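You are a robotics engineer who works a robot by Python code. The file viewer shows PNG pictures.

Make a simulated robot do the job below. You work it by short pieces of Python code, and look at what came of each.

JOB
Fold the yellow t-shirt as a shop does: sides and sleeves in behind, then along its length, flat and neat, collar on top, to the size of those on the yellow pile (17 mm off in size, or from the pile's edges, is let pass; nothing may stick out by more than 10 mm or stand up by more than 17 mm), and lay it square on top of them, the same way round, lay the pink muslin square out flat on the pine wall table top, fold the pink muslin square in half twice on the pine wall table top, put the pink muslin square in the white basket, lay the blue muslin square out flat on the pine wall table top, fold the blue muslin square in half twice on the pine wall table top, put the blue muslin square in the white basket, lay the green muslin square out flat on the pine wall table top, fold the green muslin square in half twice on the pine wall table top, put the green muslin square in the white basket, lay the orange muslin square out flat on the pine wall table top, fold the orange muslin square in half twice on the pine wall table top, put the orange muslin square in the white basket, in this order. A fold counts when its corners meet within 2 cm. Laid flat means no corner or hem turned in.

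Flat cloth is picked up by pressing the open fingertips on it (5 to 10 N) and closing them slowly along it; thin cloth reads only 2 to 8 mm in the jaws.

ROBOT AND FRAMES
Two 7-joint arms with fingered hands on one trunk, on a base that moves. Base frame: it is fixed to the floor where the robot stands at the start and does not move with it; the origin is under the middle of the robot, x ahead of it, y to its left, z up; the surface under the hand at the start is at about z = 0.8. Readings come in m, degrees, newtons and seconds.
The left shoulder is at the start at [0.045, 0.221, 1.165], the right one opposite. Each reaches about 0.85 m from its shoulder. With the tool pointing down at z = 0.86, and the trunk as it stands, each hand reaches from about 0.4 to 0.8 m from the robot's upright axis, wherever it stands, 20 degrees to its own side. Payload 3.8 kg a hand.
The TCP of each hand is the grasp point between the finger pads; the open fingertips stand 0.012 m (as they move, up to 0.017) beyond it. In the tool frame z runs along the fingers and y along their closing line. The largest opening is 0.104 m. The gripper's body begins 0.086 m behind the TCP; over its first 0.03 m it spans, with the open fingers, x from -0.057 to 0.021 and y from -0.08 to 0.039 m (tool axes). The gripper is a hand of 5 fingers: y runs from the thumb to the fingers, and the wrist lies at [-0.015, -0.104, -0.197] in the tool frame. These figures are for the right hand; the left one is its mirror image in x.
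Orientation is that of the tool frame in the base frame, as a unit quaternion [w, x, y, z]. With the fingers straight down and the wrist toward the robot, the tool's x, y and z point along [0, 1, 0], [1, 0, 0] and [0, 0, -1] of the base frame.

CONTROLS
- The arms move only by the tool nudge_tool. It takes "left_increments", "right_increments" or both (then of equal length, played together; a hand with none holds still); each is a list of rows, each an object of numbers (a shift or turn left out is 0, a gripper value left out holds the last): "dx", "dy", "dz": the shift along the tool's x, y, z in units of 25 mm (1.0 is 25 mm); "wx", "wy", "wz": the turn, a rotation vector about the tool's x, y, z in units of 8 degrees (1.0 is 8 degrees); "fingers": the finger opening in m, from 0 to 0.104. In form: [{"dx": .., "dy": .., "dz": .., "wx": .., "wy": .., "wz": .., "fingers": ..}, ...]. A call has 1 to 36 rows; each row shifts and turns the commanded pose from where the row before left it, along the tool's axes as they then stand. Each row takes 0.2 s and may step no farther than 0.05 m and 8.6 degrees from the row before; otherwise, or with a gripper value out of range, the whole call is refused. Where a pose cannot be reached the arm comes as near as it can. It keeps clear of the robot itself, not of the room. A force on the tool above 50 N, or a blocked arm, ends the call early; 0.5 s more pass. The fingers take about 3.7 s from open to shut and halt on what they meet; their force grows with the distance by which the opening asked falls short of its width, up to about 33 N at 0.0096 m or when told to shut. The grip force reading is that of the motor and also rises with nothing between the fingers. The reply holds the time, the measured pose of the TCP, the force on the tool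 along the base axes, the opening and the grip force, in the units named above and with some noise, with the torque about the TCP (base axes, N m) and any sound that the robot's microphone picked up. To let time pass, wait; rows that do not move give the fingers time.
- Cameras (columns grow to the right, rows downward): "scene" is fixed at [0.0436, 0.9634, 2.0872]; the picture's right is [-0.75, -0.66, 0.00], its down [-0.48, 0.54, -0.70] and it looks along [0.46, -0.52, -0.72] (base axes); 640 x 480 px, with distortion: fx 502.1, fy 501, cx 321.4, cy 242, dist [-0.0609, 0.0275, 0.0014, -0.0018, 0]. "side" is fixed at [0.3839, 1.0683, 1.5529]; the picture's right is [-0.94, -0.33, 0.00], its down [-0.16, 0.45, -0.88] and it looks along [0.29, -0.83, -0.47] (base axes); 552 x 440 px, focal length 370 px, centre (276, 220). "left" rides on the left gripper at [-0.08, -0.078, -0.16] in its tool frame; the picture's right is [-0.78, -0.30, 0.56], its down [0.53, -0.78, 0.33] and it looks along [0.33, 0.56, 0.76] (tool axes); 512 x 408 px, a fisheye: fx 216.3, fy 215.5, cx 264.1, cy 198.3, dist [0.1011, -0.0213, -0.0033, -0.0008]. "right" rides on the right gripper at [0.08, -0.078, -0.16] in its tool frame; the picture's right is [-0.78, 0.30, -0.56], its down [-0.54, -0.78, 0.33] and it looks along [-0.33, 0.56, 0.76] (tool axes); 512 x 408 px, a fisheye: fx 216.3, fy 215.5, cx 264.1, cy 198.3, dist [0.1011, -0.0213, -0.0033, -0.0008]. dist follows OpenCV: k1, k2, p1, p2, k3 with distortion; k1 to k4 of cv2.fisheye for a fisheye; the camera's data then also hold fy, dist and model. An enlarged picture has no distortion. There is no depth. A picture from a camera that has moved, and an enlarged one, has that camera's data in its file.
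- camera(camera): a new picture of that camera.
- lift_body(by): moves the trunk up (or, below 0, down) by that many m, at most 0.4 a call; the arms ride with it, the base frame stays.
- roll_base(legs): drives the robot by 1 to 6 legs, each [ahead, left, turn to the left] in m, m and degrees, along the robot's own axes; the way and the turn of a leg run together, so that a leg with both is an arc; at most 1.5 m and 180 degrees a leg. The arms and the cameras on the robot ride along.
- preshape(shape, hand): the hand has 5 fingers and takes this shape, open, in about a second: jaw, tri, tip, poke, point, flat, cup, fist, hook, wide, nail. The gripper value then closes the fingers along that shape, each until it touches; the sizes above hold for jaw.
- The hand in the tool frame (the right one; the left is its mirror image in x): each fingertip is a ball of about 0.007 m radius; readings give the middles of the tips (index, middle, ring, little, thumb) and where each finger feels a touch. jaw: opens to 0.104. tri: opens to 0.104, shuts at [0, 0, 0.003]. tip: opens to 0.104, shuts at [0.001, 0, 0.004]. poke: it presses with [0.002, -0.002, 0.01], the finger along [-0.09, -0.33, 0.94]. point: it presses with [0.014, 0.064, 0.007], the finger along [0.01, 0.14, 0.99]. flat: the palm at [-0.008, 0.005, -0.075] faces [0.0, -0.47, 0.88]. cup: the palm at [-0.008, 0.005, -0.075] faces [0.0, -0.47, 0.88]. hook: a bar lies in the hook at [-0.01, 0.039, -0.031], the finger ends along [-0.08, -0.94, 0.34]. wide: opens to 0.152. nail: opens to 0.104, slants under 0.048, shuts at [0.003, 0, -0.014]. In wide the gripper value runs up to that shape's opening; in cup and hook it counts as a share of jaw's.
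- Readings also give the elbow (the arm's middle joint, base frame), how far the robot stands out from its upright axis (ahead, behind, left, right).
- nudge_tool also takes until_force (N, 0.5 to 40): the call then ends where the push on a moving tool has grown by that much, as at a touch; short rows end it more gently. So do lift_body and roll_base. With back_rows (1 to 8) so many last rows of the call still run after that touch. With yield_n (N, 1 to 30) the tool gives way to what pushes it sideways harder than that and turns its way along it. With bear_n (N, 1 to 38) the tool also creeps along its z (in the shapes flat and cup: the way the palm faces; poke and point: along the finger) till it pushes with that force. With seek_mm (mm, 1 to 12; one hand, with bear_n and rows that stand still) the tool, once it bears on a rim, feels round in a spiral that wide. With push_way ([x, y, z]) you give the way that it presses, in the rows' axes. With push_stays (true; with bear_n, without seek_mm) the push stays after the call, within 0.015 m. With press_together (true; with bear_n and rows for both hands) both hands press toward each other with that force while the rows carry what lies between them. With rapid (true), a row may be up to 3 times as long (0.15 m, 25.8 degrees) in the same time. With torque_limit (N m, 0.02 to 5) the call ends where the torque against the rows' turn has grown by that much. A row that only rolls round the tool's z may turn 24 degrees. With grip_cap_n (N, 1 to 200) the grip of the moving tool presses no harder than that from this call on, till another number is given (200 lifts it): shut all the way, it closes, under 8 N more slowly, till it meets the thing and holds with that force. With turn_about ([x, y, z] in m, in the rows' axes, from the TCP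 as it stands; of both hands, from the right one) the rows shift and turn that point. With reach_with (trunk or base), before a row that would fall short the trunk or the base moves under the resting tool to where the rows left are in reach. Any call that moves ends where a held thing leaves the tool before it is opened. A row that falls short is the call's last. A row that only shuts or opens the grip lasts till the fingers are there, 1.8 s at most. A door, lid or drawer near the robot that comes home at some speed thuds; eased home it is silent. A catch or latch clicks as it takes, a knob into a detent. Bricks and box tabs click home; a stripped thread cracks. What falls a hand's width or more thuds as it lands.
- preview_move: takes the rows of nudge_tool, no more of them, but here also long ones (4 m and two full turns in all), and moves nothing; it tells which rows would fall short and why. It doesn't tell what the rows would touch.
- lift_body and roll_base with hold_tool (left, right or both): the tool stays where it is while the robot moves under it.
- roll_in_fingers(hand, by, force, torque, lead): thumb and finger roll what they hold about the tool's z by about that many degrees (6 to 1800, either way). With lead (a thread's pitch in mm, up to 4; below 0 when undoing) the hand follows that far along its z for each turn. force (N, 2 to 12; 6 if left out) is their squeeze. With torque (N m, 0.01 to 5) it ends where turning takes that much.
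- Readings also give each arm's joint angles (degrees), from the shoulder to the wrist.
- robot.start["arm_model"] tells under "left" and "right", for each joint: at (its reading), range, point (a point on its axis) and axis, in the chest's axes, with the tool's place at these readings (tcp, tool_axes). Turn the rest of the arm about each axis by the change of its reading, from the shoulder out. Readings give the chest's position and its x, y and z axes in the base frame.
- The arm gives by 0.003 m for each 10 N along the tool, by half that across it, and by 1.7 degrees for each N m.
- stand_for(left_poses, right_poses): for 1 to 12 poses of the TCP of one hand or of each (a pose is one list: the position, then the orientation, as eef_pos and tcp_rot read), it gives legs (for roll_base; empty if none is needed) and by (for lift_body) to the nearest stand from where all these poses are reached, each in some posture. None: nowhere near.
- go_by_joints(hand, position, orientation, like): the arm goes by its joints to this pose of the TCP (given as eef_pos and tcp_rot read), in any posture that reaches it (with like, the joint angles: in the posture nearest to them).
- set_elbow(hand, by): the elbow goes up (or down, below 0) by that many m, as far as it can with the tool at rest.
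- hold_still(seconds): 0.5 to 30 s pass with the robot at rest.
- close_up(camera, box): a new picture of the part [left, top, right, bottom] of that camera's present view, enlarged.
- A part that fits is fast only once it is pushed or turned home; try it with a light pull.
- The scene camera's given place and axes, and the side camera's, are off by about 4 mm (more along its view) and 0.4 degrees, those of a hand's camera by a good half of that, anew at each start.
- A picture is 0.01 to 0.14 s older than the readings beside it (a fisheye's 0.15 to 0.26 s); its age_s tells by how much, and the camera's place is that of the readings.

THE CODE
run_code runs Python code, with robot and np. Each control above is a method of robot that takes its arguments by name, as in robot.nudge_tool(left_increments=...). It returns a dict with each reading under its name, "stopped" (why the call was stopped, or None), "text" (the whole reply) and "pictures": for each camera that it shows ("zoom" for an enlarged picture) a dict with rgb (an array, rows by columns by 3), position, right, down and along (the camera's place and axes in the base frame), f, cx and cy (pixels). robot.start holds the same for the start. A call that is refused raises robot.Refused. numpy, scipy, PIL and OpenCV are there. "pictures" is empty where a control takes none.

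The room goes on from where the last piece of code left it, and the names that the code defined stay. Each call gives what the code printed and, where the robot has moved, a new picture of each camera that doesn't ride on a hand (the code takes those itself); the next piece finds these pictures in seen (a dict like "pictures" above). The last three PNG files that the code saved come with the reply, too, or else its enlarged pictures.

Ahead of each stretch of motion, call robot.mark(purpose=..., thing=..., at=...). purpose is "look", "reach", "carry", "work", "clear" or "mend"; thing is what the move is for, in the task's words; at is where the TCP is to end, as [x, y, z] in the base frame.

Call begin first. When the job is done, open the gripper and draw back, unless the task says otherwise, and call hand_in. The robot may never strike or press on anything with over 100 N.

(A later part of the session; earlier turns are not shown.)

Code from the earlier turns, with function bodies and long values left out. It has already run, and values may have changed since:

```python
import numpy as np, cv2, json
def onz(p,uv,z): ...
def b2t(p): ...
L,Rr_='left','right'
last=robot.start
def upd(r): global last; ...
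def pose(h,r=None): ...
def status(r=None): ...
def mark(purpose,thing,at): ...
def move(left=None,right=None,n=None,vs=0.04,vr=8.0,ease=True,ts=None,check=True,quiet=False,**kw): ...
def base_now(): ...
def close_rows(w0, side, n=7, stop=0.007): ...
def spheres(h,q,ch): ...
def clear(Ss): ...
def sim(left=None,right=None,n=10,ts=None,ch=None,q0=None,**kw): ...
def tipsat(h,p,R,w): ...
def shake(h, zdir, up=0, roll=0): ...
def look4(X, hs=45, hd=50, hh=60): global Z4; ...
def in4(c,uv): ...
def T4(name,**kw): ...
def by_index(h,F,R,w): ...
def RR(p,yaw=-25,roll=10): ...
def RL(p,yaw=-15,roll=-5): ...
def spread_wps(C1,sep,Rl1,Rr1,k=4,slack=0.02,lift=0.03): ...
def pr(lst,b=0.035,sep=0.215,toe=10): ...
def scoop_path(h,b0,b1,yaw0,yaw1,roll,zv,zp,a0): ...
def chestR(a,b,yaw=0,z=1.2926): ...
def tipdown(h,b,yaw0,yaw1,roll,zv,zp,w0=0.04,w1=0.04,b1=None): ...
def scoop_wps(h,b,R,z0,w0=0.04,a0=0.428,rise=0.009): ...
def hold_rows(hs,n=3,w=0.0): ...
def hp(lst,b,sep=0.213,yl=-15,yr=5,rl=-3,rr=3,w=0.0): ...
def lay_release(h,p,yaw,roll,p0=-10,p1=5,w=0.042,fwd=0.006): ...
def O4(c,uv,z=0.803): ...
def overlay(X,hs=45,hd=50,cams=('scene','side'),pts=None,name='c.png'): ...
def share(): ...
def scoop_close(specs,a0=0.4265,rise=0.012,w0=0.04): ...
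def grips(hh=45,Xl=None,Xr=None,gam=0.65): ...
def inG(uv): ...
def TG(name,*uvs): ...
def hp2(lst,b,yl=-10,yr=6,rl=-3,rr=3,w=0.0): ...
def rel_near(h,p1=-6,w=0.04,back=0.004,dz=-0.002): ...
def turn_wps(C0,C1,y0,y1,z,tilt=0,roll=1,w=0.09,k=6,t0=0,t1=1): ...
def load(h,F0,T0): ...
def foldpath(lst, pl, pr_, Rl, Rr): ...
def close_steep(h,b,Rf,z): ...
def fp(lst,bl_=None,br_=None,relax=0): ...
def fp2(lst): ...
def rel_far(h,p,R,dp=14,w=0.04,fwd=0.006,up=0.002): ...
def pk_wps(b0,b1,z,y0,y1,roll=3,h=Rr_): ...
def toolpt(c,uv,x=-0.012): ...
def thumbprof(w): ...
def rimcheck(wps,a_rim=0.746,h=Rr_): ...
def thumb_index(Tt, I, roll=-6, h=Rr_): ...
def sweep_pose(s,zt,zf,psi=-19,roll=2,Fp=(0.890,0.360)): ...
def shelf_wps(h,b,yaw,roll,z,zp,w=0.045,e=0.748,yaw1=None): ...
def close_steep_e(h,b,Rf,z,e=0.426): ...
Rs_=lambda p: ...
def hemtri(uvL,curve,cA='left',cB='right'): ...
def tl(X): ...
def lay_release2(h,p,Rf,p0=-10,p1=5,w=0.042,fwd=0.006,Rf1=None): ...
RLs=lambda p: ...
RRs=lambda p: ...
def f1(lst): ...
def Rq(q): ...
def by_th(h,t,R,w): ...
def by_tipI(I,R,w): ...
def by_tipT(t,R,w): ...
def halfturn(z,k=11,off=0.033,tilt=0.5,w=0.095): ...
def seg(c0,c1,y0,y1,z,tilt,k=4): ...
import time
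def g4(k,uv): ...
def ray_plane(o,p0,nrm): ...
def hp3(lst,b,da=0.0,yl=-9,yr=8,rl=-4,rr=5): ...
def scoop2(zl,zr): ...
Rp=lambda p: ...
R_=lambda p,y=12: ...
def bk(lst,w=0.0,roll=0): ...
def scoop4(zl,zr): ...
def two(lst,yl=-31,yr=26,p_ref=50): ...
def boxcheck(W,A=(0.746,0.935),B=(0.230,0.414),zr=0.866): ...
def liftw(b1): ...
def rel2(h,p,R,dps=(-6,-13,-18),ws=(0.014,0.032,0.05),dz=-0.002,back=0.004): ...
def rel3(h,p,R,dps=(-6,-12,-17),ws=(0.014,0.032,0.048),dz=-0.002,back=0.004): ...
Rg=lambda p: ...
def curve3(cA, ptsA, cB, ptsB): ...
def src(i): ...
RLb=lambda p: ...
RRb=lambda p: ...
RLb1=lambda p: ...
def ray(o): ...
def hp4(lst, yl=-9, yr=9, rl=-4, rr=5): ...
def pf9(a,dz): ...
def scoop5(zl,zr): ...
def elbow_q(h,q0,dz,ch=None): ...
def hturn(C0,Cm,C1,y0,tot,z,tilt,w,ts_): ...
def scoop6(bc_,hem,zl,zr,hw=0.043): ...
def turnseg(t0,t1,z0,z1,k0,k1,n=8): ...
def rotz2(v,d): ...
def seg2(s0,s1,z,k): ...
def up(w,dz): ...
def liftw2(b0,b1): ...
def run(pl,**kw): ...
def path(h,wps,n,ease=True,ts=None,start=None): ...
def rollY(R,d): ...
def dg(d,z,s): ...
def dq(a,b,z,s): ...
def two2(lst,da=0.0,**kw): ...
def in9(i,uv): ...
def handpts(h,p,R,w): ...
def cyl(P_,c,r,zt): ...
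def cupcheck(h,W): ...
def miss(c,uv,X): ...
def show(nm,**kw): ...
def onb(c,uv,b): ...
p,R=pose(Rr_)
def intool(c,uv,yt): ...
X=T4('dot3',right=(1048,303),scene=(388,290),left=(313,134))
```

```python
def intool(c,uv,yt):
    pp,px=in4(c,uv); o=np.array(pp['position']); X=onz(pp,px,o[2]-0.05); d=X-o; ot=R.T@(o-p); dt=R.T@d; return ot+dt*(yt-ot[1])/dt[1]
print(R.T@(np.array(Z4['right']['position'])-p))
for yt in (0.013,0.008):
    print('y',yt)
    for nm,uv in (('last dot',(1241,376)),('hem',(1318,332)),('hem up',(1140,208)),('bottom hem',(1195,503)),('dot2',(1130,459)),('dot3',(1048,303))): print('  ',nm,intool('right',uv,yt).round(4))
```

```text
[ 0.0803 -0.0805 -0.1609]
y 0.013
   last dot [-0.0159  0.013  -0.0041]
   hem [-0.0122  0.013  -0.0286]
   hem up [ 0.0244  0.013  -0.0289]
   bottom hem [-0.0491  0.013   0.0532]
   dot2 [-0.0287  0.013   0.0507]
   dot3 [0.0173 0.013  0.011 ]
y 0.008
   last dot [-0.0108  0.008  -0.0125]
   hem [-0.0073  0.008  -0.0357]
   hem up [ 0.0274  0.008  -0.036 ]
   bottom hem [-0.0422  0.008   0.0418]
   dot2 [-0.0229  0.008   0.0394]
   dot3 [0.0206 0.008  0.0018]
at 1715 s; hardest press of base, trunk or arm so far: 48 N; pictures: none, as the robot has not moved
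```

```python
rw=[{'dx':-0.0035/0.025,'dz':-0.004/0.025,'fingers':0.0285}]*2+close_rows(0.0285,0.5,n=6)+[{'fingers':0.0}]
r=run({'right_increments':rw}); status()
look4(np.array([0.475,0.175,1.075]),hs=36,hd=42,hh=70)
```

```text
t 1718.7 base [-0.06   0.127] 0.35 chest z 1.279
  left [0.5202 0.2104 1.2782] ytr [-89.9  42.1  20.2] w 0.0028 g 14.7 F [-0.2 -0.6  0.6] E [0.2  0.5  1.25] sw63 [ 83  37 -58  63 142 -71 -86]
  right [0.4699 0.1741 1.0792] ytr [19.9 26.7 72.2] w 0.0021 g 13.6 F [ 0.3 -0.5 -0.2] E [ 0.13 -0.26  1.1 ] sw59 [ 40  38 -58 104  19 -15 107]
at 1719 s; hardest press of base, trunk or arm so far: 48 N; pictures: scene, side, a.png, b.png
```

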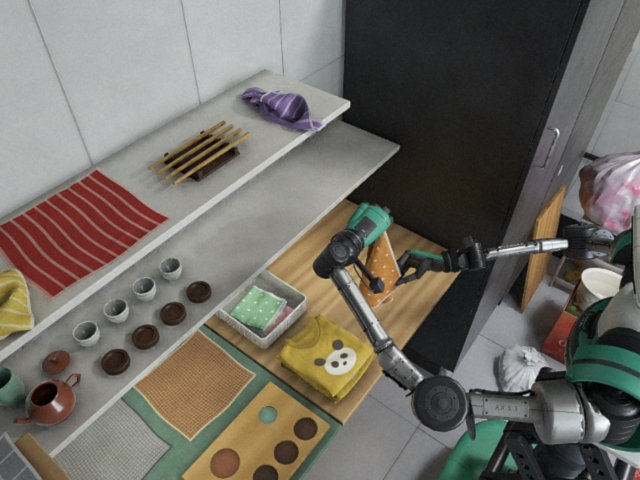

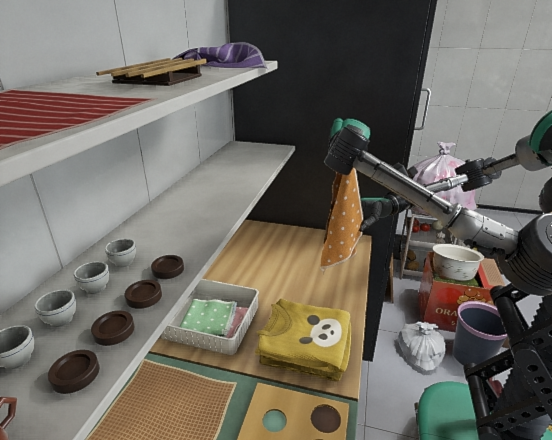

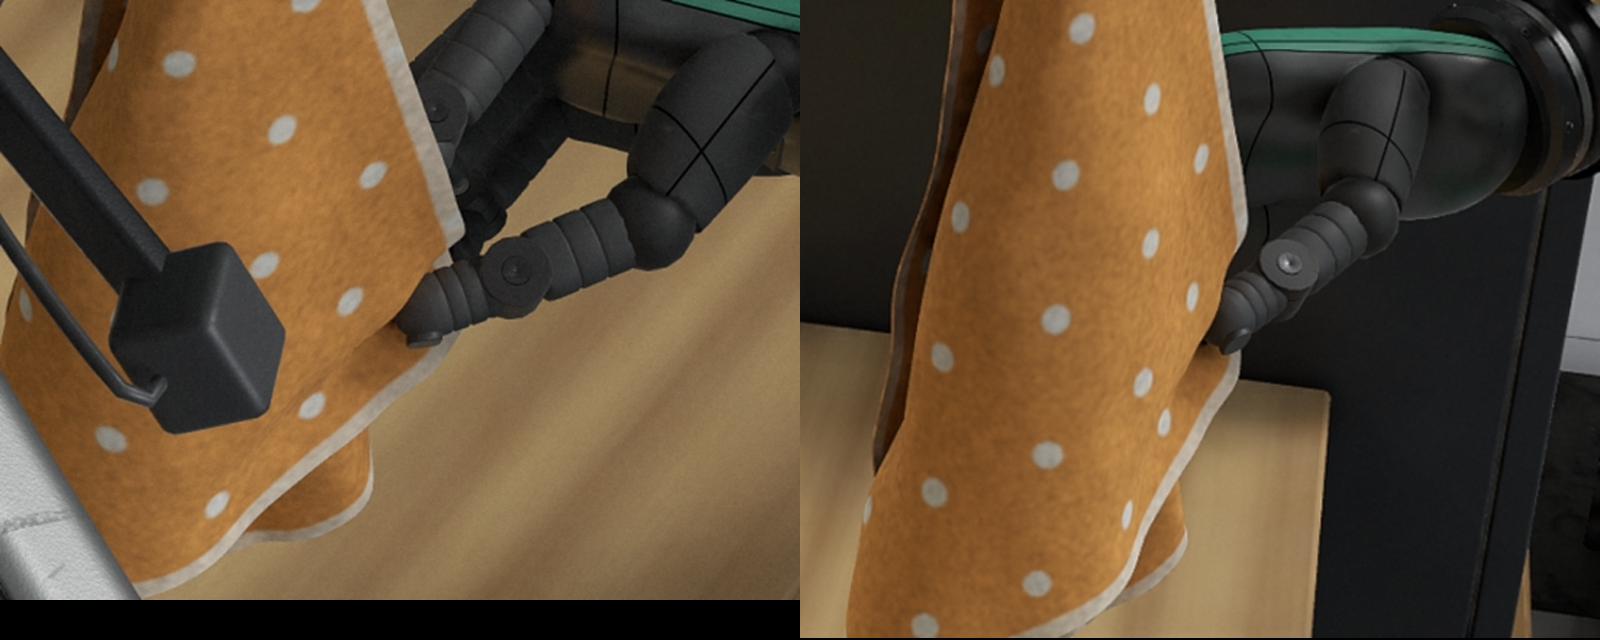

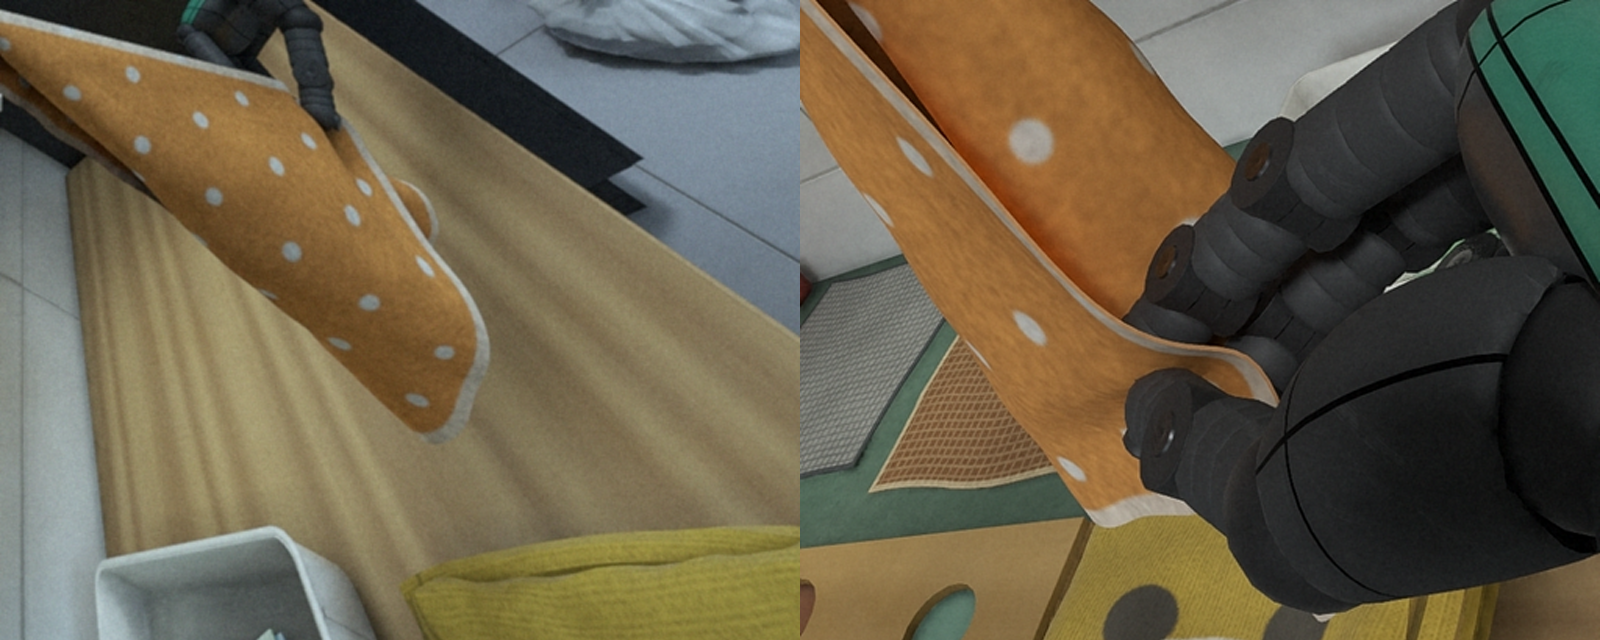

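```python
for ro in (0,8):
    Wsp=spread_wps((0.405,-0.037,1.11),0.207,RL(18,-10,ro),RR(18,-6,0),slack=0.02,lift=0)
    for h in Wsp: print(h,[w[0].round(3).tolist() for w in Wsp[h]])
    e,aa,wo,q=sim(n=24,**Wsp); print({k:v for k,v in wo.items() if v[0]<0.07})
```

```text
left [[0.506, 0.183, 1.243], [0.48, 0.15, 1.203], [0.446, 0.111, 1.159], [0.405, 0.066, 1.11]]
right [[0.465, 0.086, 1.08], [0.451, 0.006, 1.086], [0.43, -0.07, 1.095], [0.405, -0.14, 1.11]]
err {'left': 0.0001, 'right': 0} arm-arm (0.008, 'cam', 'cam', 23) {}
   left [ 91.  22. -91. 116.  34. -86.  85.] sw90 E [0.24 0.43 1.27]
   right [ 67.  84. -67. 136.  37. -63.  71.] sw88 E [ 0.02 -0.38  1.26]
{}
left [[0.506, 0.183, 1.243], [0.48, 0.15, 1.203], [0.446, 0.111, 1.159], [0.405, 0.066, 1.11]]
right [[0.465, 0.086, 1.08], [0.451, 0.006, 1.086], [0.43, -0.07, 1.095], [0.405, -0.14, 1.11]]
err {'left': 0.0002, 'right': 0} arm-arm (-0.007, 'cam', 'cam', 23) {}
   left [ 92.  17. -92. 112.  34. -94.  82.] sw91 E [0.25 0.4  1.28]
   right [ 67.  84. -67. 136.  37. -63.  71.] sw88 E [ 0.02 -0.38  1.26]
{}
at 1719 s; hardest press of base, trunk or arm so far: 48 N; pictures: none, as the robot has not moved
```

```python
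for yw,ro in ((-16,-3),(-20,-2),(-14,-6)):
    print(yw,ro)
    Wsp=spread_wps((0.405,-0.037,1.11),0.207,RL(18,yw,ro),RR(18,-6,0),slack=0.02,lift=0)
    e,aa,wo,q=sim(n=24,verbose=False,**Wsp); print(e,aa,{k:v for k,v in wo.items() if v[0]<0.07})
    e1=sim(left=[((0.402,0.0535,0.883),RL(3,yw,ro),0.0)],right=[((0.402,-0.1555,0.887),RR(3,-6,0),0.0)],n=10,q0=q); print({k:v for k,v in e1[2].items() if v[0]<0.07})
```

```text
-16 -3
{'left': 0.0001, 'right': 0} (0.027, 'cam', 'cam', 23) {}
err {'left': 0, 'right': 0} arm-arm (0.027, 'cam', 'cam', 1) {}
   left [  74.   18. -104.   95.   28.  -60.   84.] sw88 E [0.23 0.41 1.18]
   right [ 52.  71. -81. 114.  25. -51.  74.] sw93 E [ 0.06 -0.36  1.2 ]
{}
-20 -2
{'left': 0.0001, 'right': 0} (0.032, 'cam', 'cam', 23) {}
err {'left': 0, 'right': 0} arm-arm (0.032, 'cam', 'cam', 0) {}
   left [  74.   19. -105.   95.   29.  -58.   80.] sw89 E [0.23 0.41 1.18]
   right [ 52.  71. -81. 114.  25. -51.  74.] sw93 E [ 0.06 -0.36  1.2 ]
{}
-14 -6
{'left': 0.0001, 'right': 0} (0.031, 'cam', 'cam', 23) {}
err {'left': 0, 'right': 0} arm-arm (0.031, 'cam', 'cam', 1) {}
   left [  73.   19. -103.   96.   28.  -58.   87.] sw88 E [0.22 0.42 1.18]
   right [ 52.  71. -81. 114.  25. -51.  74.] sw93 E [ 0.06 -0.36  1.2 ]
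{}
at 1719 s; hardest press of base, trunk or arm so far: 48 N; pictures: none, as the robot has not moved
```

```python
RLb=lambda p: RL(p,-14,-3); RRb=lambda p: RR(p,-6,0)
Wsp=spread_wps((0.405,-0.037,1.11),0.207,RLb(18),RRb(18),slack=0.02,lift=0)
mark('work','orange muslin square',(0.405,0.065,1.11))
move(n=24,**Wsp)
time.sleep(0.5)
look4(np.array([0.41,-0.037,1.0]),hs=100,hd=90,hh=150)
grips(hh=60)
```

```text
t 1724.4 base [-0.06   0.127] 0.35 chest z 1.278
  left [0.4051 0.0667 1.1097] ytr [-14.1  17.7   1.5] w 0.0028 g 14.2 F [0.  0.1 0.9] E [0.23 0.45 1.28] sw91 [ 92  26 -92 118  35 -80  83]
  right [ 0.406  -0.1411  1.1101] ytr [-5.7 17.5  1.6] w 0.0 g 13.7 F [ 0.6 -0.3  0.2] E [ 0.02 -0.38  1.26] sw88 [ 65  84 -65 136  38 -64  70]
at 1725 s; hardest press of base, trunk or arm so far: 48 N; pictures: scene, side, a.png, b.png, c.png
```

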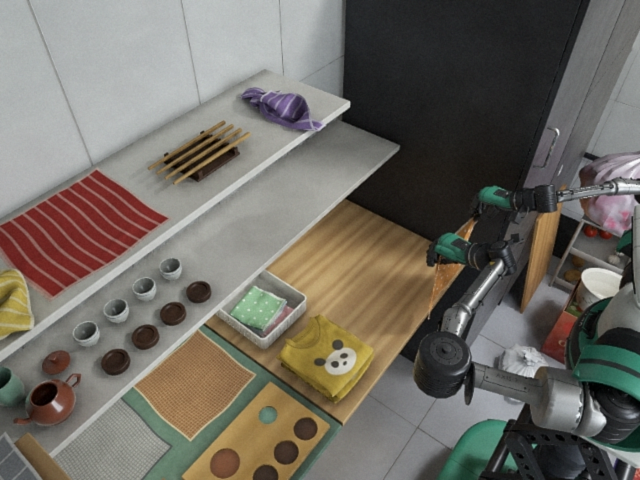

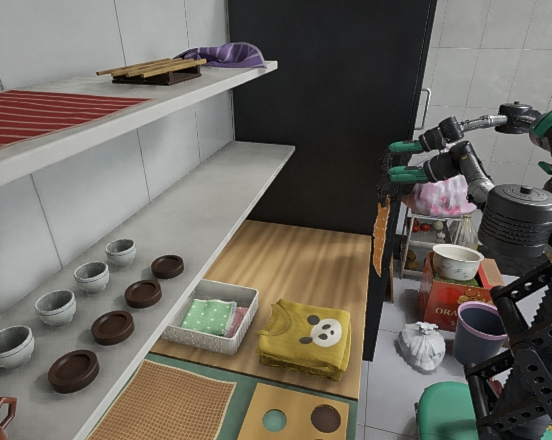

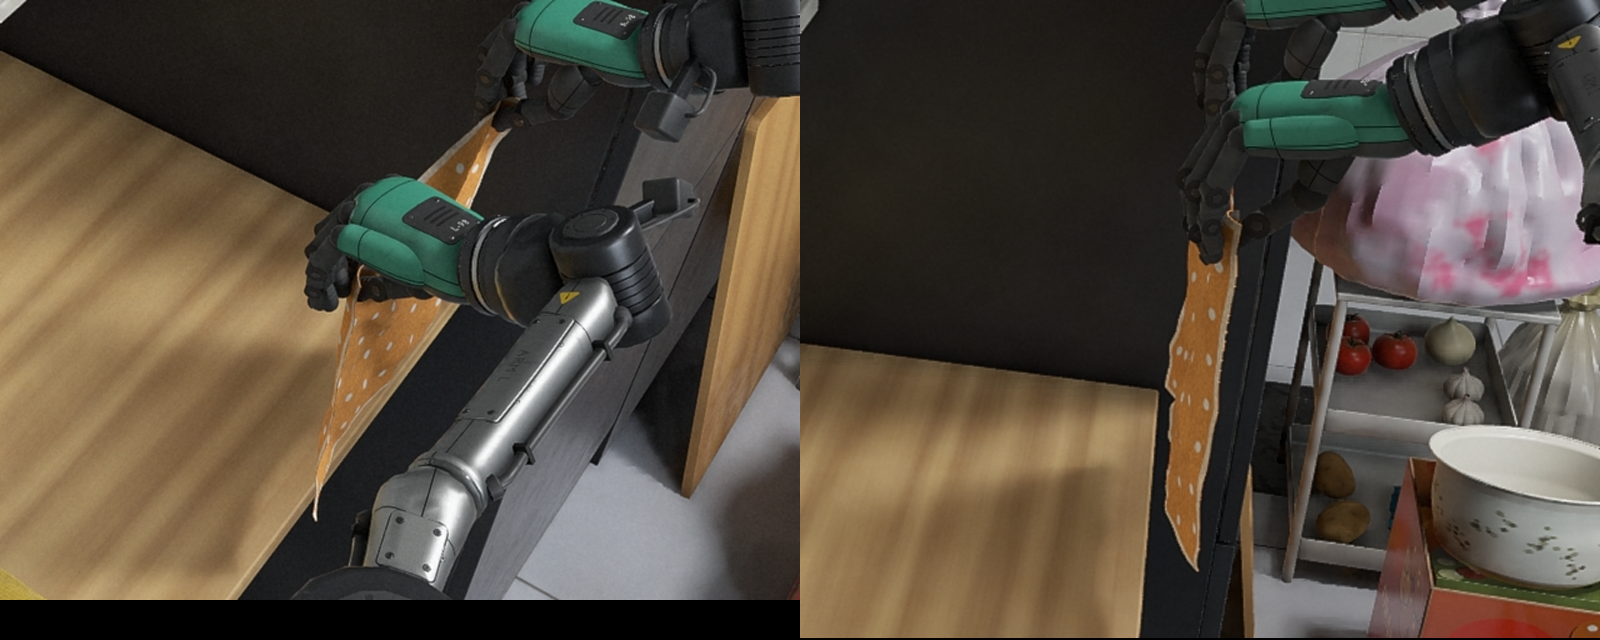

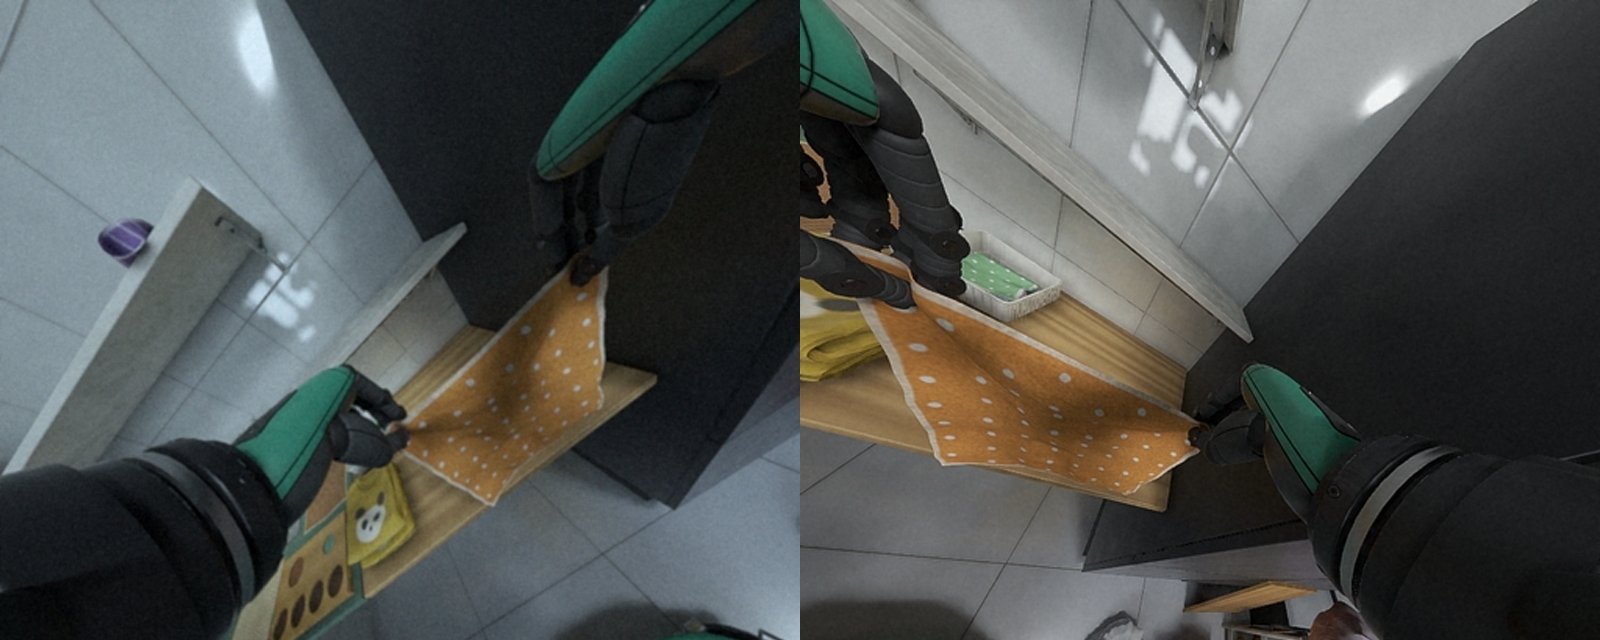

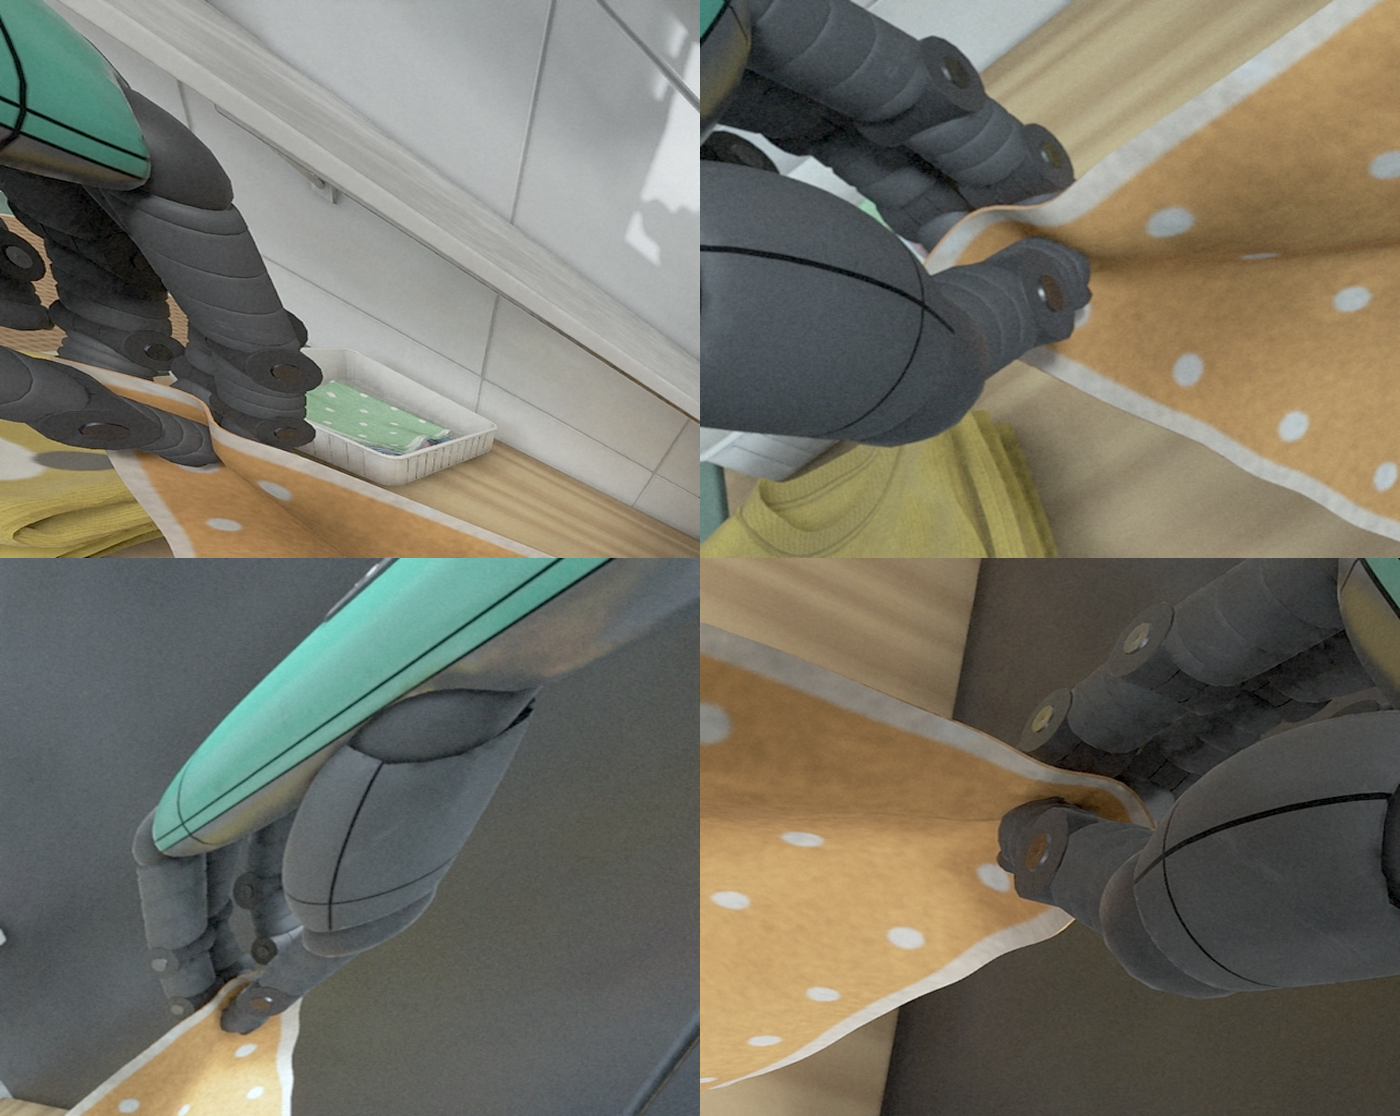

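```python
wl=[((0.402,0.056,0.883),RLb(3),0.0)]; wr=[((0.402,-0.158,0.887),RRb(3),0.0)]
mark('work','orange muslin square',(0.673,-0.07,0.82))
r=move(left=wl,right=wr,n=10)
r=upd(robot.set_elbow(hand='right',by=-0.13)); status()
B0=base_now(); print(B0)
wl2=[((0.66,0.146,0.836),RLb(-18),0.0),((0.672,0.146,0.817),RLb(-10),0.0)]; wr2=[((0.66,-0.068,0.840),RRb(-18),0.0),((0.672,-0.068,0.821),RRb(-10),0.0)]
e2=sim(left=wl2,right=wr2,n=12,ch=chestR(B0[0]+0.21,B0[1]+0.089,0,1.279)); print({k:v for k,v in e2[2].items() if v[0]<0.1})
for t in (0,0.25,0.5,0.75,1.0):
    ch=chestR(B0[0]+0.21*t,B0[1]+0.089,0.35,1.279)
    print(t,{k:v for k,v in clear(spheres(Rr_,last['right_joint angles'],ch)).items() if v[0]<0.08},{k:v for k,v in clear(spheres(L,last['left_joint angles'],ch)).items() if v[0]<0.06})
look4(np.array([0.41,-0.05,0.80]),hs=90,hd=90,hh=170)
```

```text
t 1727.9 base [-0.06   0.127] 0.35 chest z 1.279
  left [0.4009 0.0554 0.883 ] ytr [-14.2   2.7  -2.6] w 0.0028 g 14.3 F [0.4 0.5 0.7] E [0.23 0.41 1.18] sw87 [  73   18 -103   96   28  -61   86]
  right [ 0.403  -0.157   0.8866] ytr [-5.8  3.4  0.5] w 0.0 g 13.1 F [ 0.5 -0.2  0.1] E [ 0.06 -0.36  1.2 ] sw93 [ 52  71 -80 114  24 -50  74]
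t 1730.3 base [-0.06   0.127] 0.35 chest z 1.279
  left [0.401  0.0554 0.8832] ytr [-14.2   2.7  -2.6] w 0.0028 g 13.6 F [0.4 0.1 1. ] E [0.23 0.41 1.18] sw88 [  73   18 -103   96   28  -61   86]
  right [ 0.4027 -0.1575  0.8863] ytr [-5.7  3.1  0.4] w 0.0 g 13.5 F [0.5 0.1 0.3] E [-0.01 -0.31  1.08] sw57 [  3  49 -19 114  21 -62  43]
[-0.0598  0.1273  0.35  ]
err {'left': 0, 'right': 0} arm-arm (0.029, 'cam', 'cam', 5) {('left', 'basket'): (0.021, 'knuck', 11)}
   left [  69.    7. -102.   62.   54.  -47.   61.] sw90 E [0.44 0.44 1.16]
   right [ 25.  36. -30.  84.  28. -65.  29.] sw49 E [ 0.29 -0.17  1.06]
{('left', 'shelf'): (0.084, 'wrist', 8), ('left', 'table'): (0.034, 'knuck', 11), ('left', 'basket'): (0.021, 'knuck', 11), ('left', 'pile'): (0.052, 'knuck', 6), ('right', 'fridge'): (0.052, 'elbow', 5), ('right', 'shelf'): (0.089, 'wrist', 8), ('right', 'table'): (0.042, 'knuck', 11)}
0 {} {}
0.25 {} {}
0.5 {} {}
0.75 {} {}
1.0 {'fridge': (0.078, 'elbow')} {}
at 1731 s; hardest press of base, trunk or arm so far: 48 N; pictures: scene, side, a.png, b.png
```

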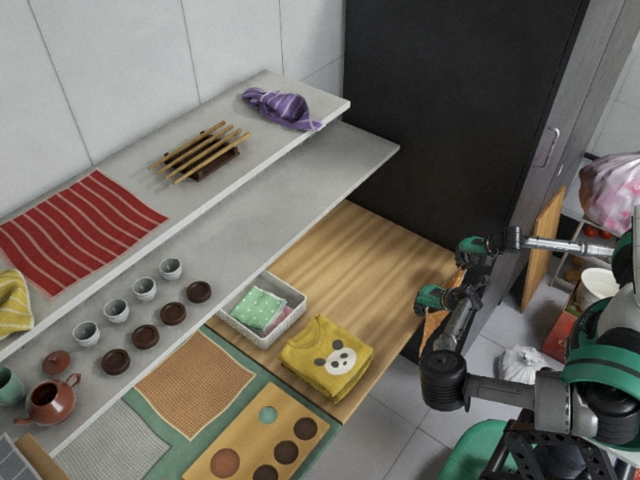

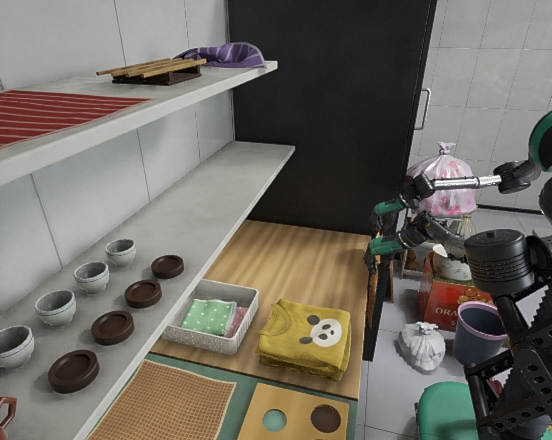

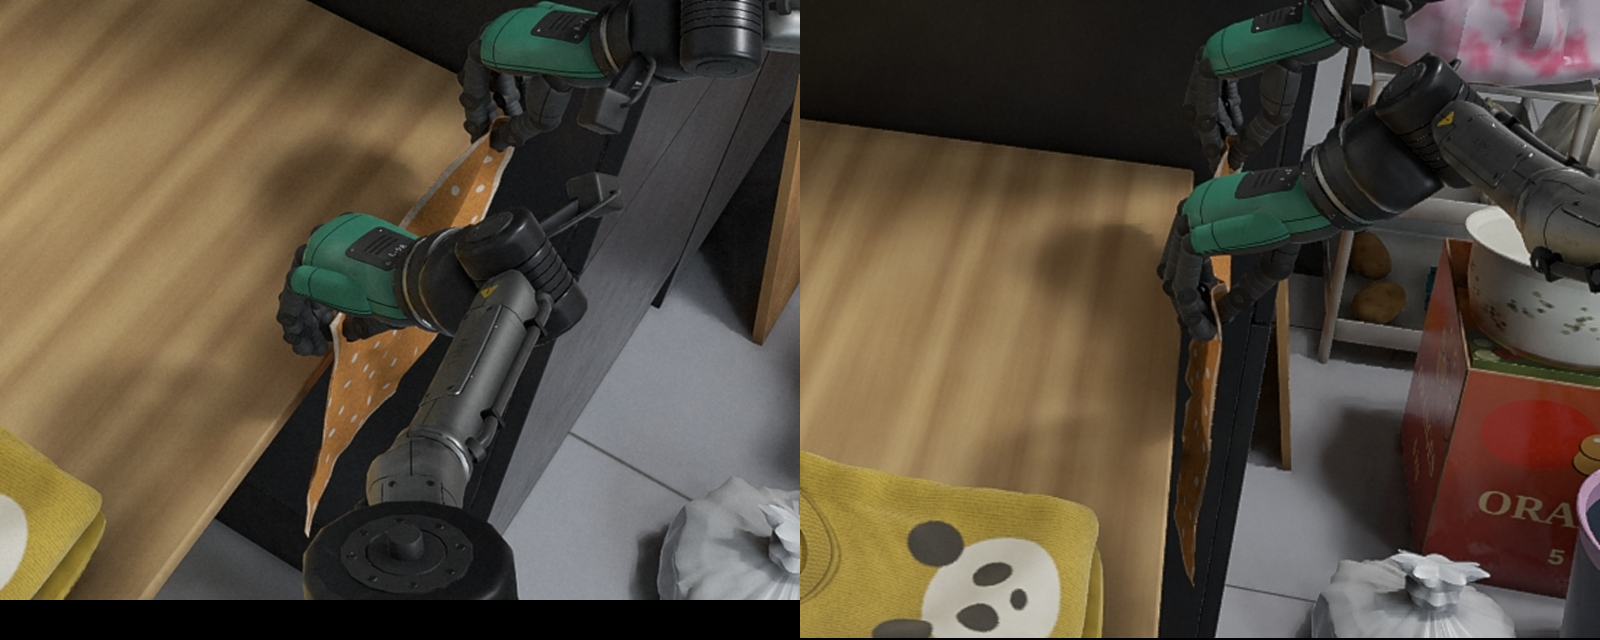

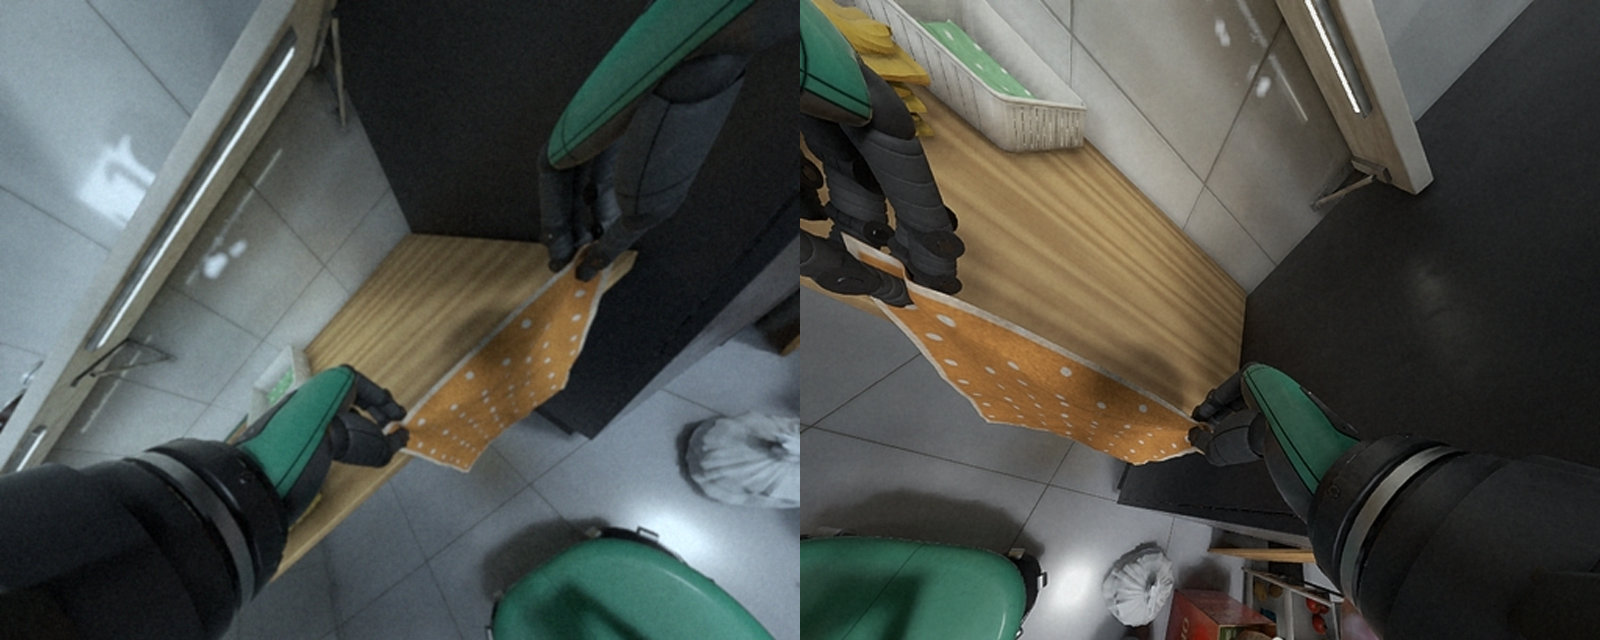

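```python
r=upd(robot.roll_base(legs=[[0.0,0.086,0.0],[0.210,0.0,0.0]])); status()
look4((0.52,0.04,0.83),hs=80,hd=90,hh=170)
```

```text
t 1733.3 base [0.142 0.212] 0.75 chest z 1.278
  left [0.6085 0.1458 0.8823] ytr [-13.9   2.6  -2.4] w 0.0028 g 13.7 F [0.6 0.4 0.9] E [0.43 0.5  1.18] sw87 [  73   18 -103   96   28  -62   85]
  right [ 0.6114 -0.0673  0.8858] ytr [-5.6  3.   0.4] w 0.0 g 14.1 F [ 0.7 -0.2  0. ] E [ 0.2  -0.22  1.08] sw57 [  3  49 -19 114  21 -62  43]
at 1734 s; hardest press of base, trunk or arm so far: 48 N; pictures: scene, side, a.png, b.png
```

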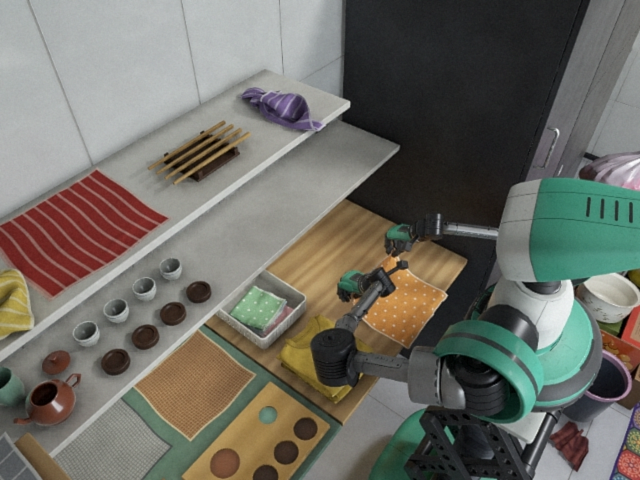

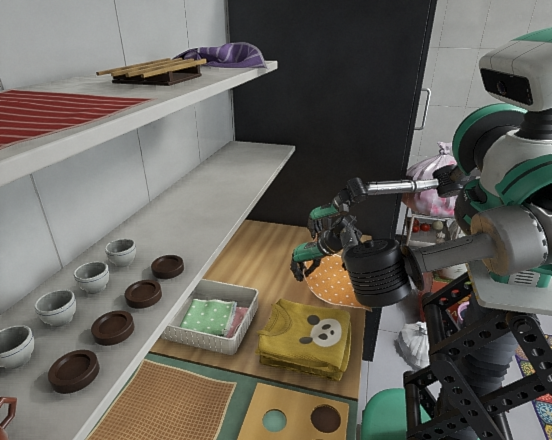

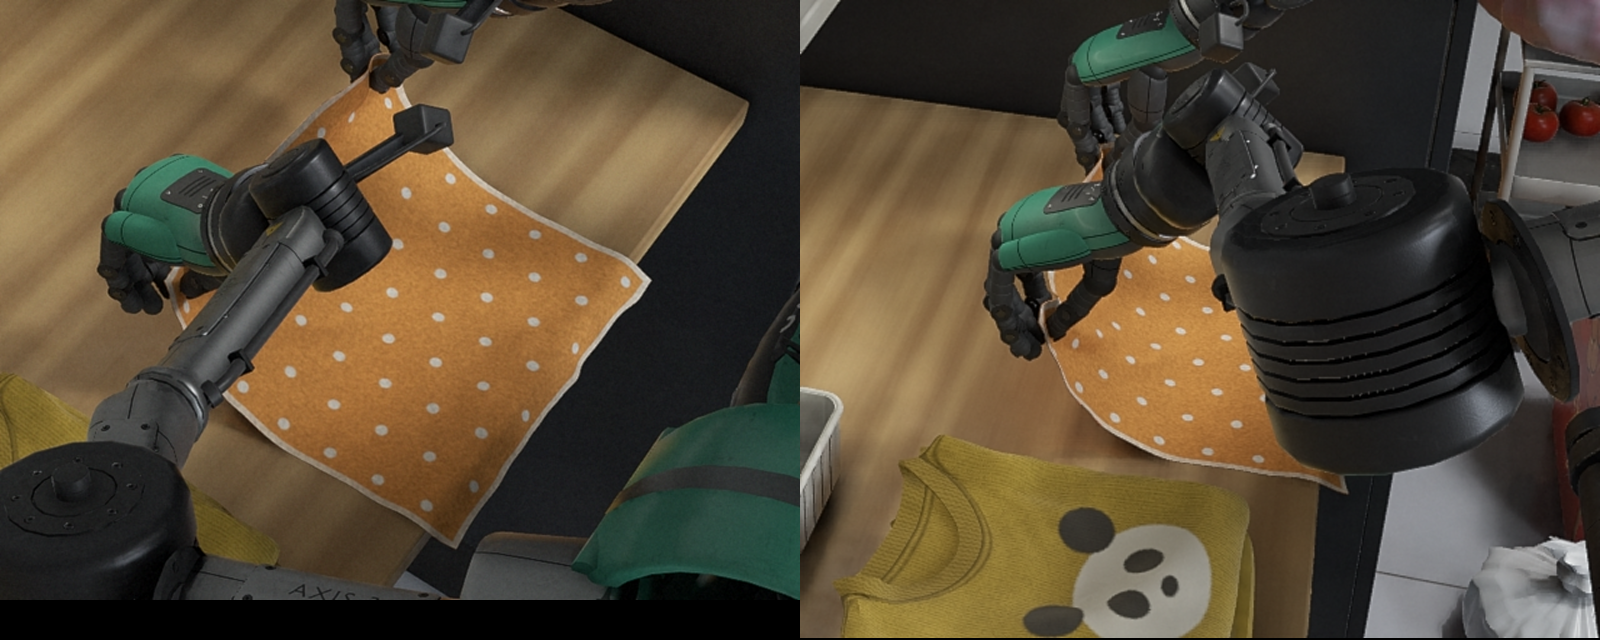

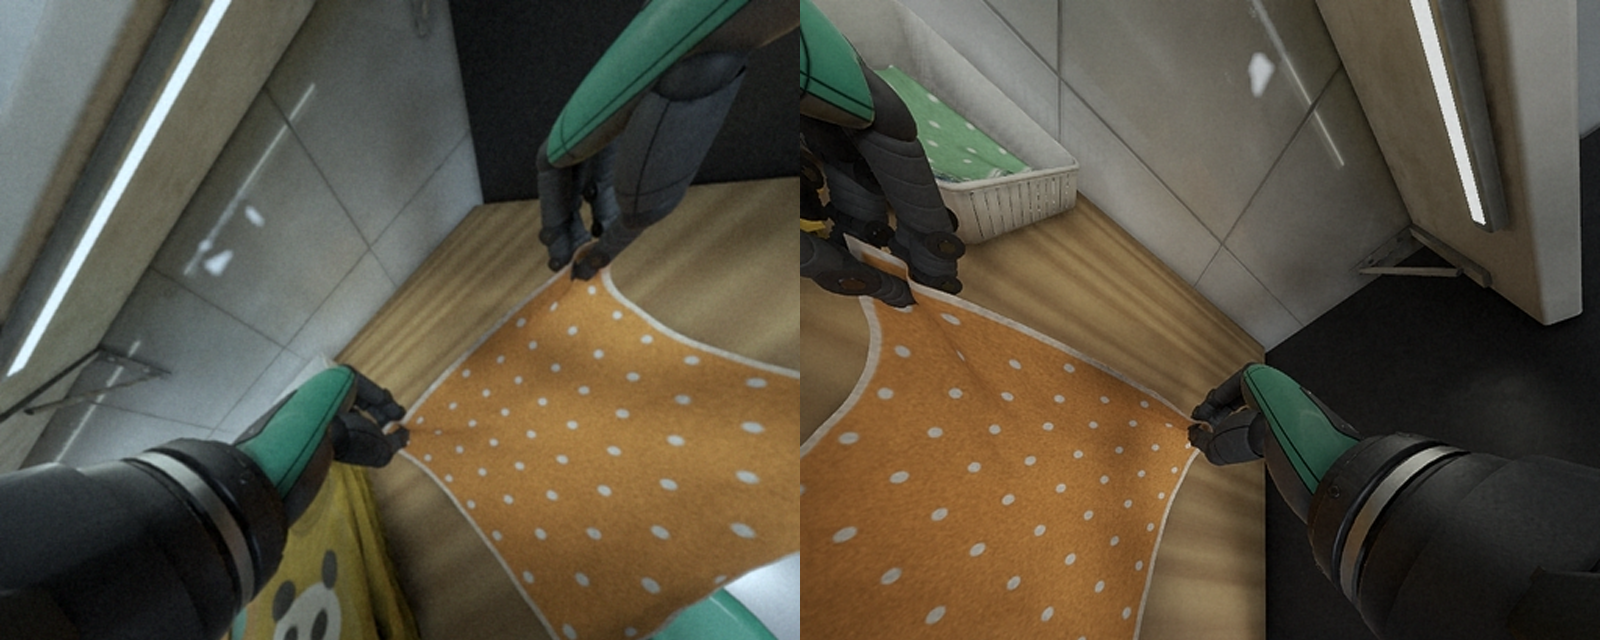

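```python
O4('scene',(651,281),0.80); O4('scene',(457,549),0.797); O4('scene',(330,470),0.803);O4('scene',(540,214),0.803)
wl2=[((0.640,0.143,0.858),RLb(-9),0.0),((0.662,0.142,0.836),RLb(-18),0.0)]; wr2=[((0.642,-0.070,0.862),RRb(-9),0.0),((0.663,-0.072,0.840),RRb(-18),0.0)]
r=move(left=wl2,right=wr2,n=9)
look4((0.58,0.04,0.82),hs=80,hd=90,hh=150)
```

```text
scene (651, 281) [ 0.4064 -0.096   0.8   ]
scene (457, 549) [0.4044 0.1559 0.797 ]
scene (330, 470) [0.4934 0.1586 0.803 ]
scene (540, 214) [ 0.4914 -0.0993  0.803 ]
t 1736.1 base [0.142 0.212] 0.75 chest z 1.279
  left [0.6599 0.1422 0.837 ] ytr [-12.5 -17.5  -7.1] w 0.0028 g 14.1 F [ 0.8 -0.2  0.8] E [0.43 0.43 1.16] sw85 [ 70   5 -96  58  65 -53  50]
  right [ 0.6609 -0.0718  0.8415] ytr [ -5.5 -18.1  -1.8] w 0.0003 g 14.1 F [0.4 0.2 0.3] E [ 0.3  -0.16  1.07] sw48 [ 29  35 -30  82  33 -76  25]
at 1736 s; hardest press of base, trunk or arm so far: 48 N; pictures: scene, side, a.png, b.png
```

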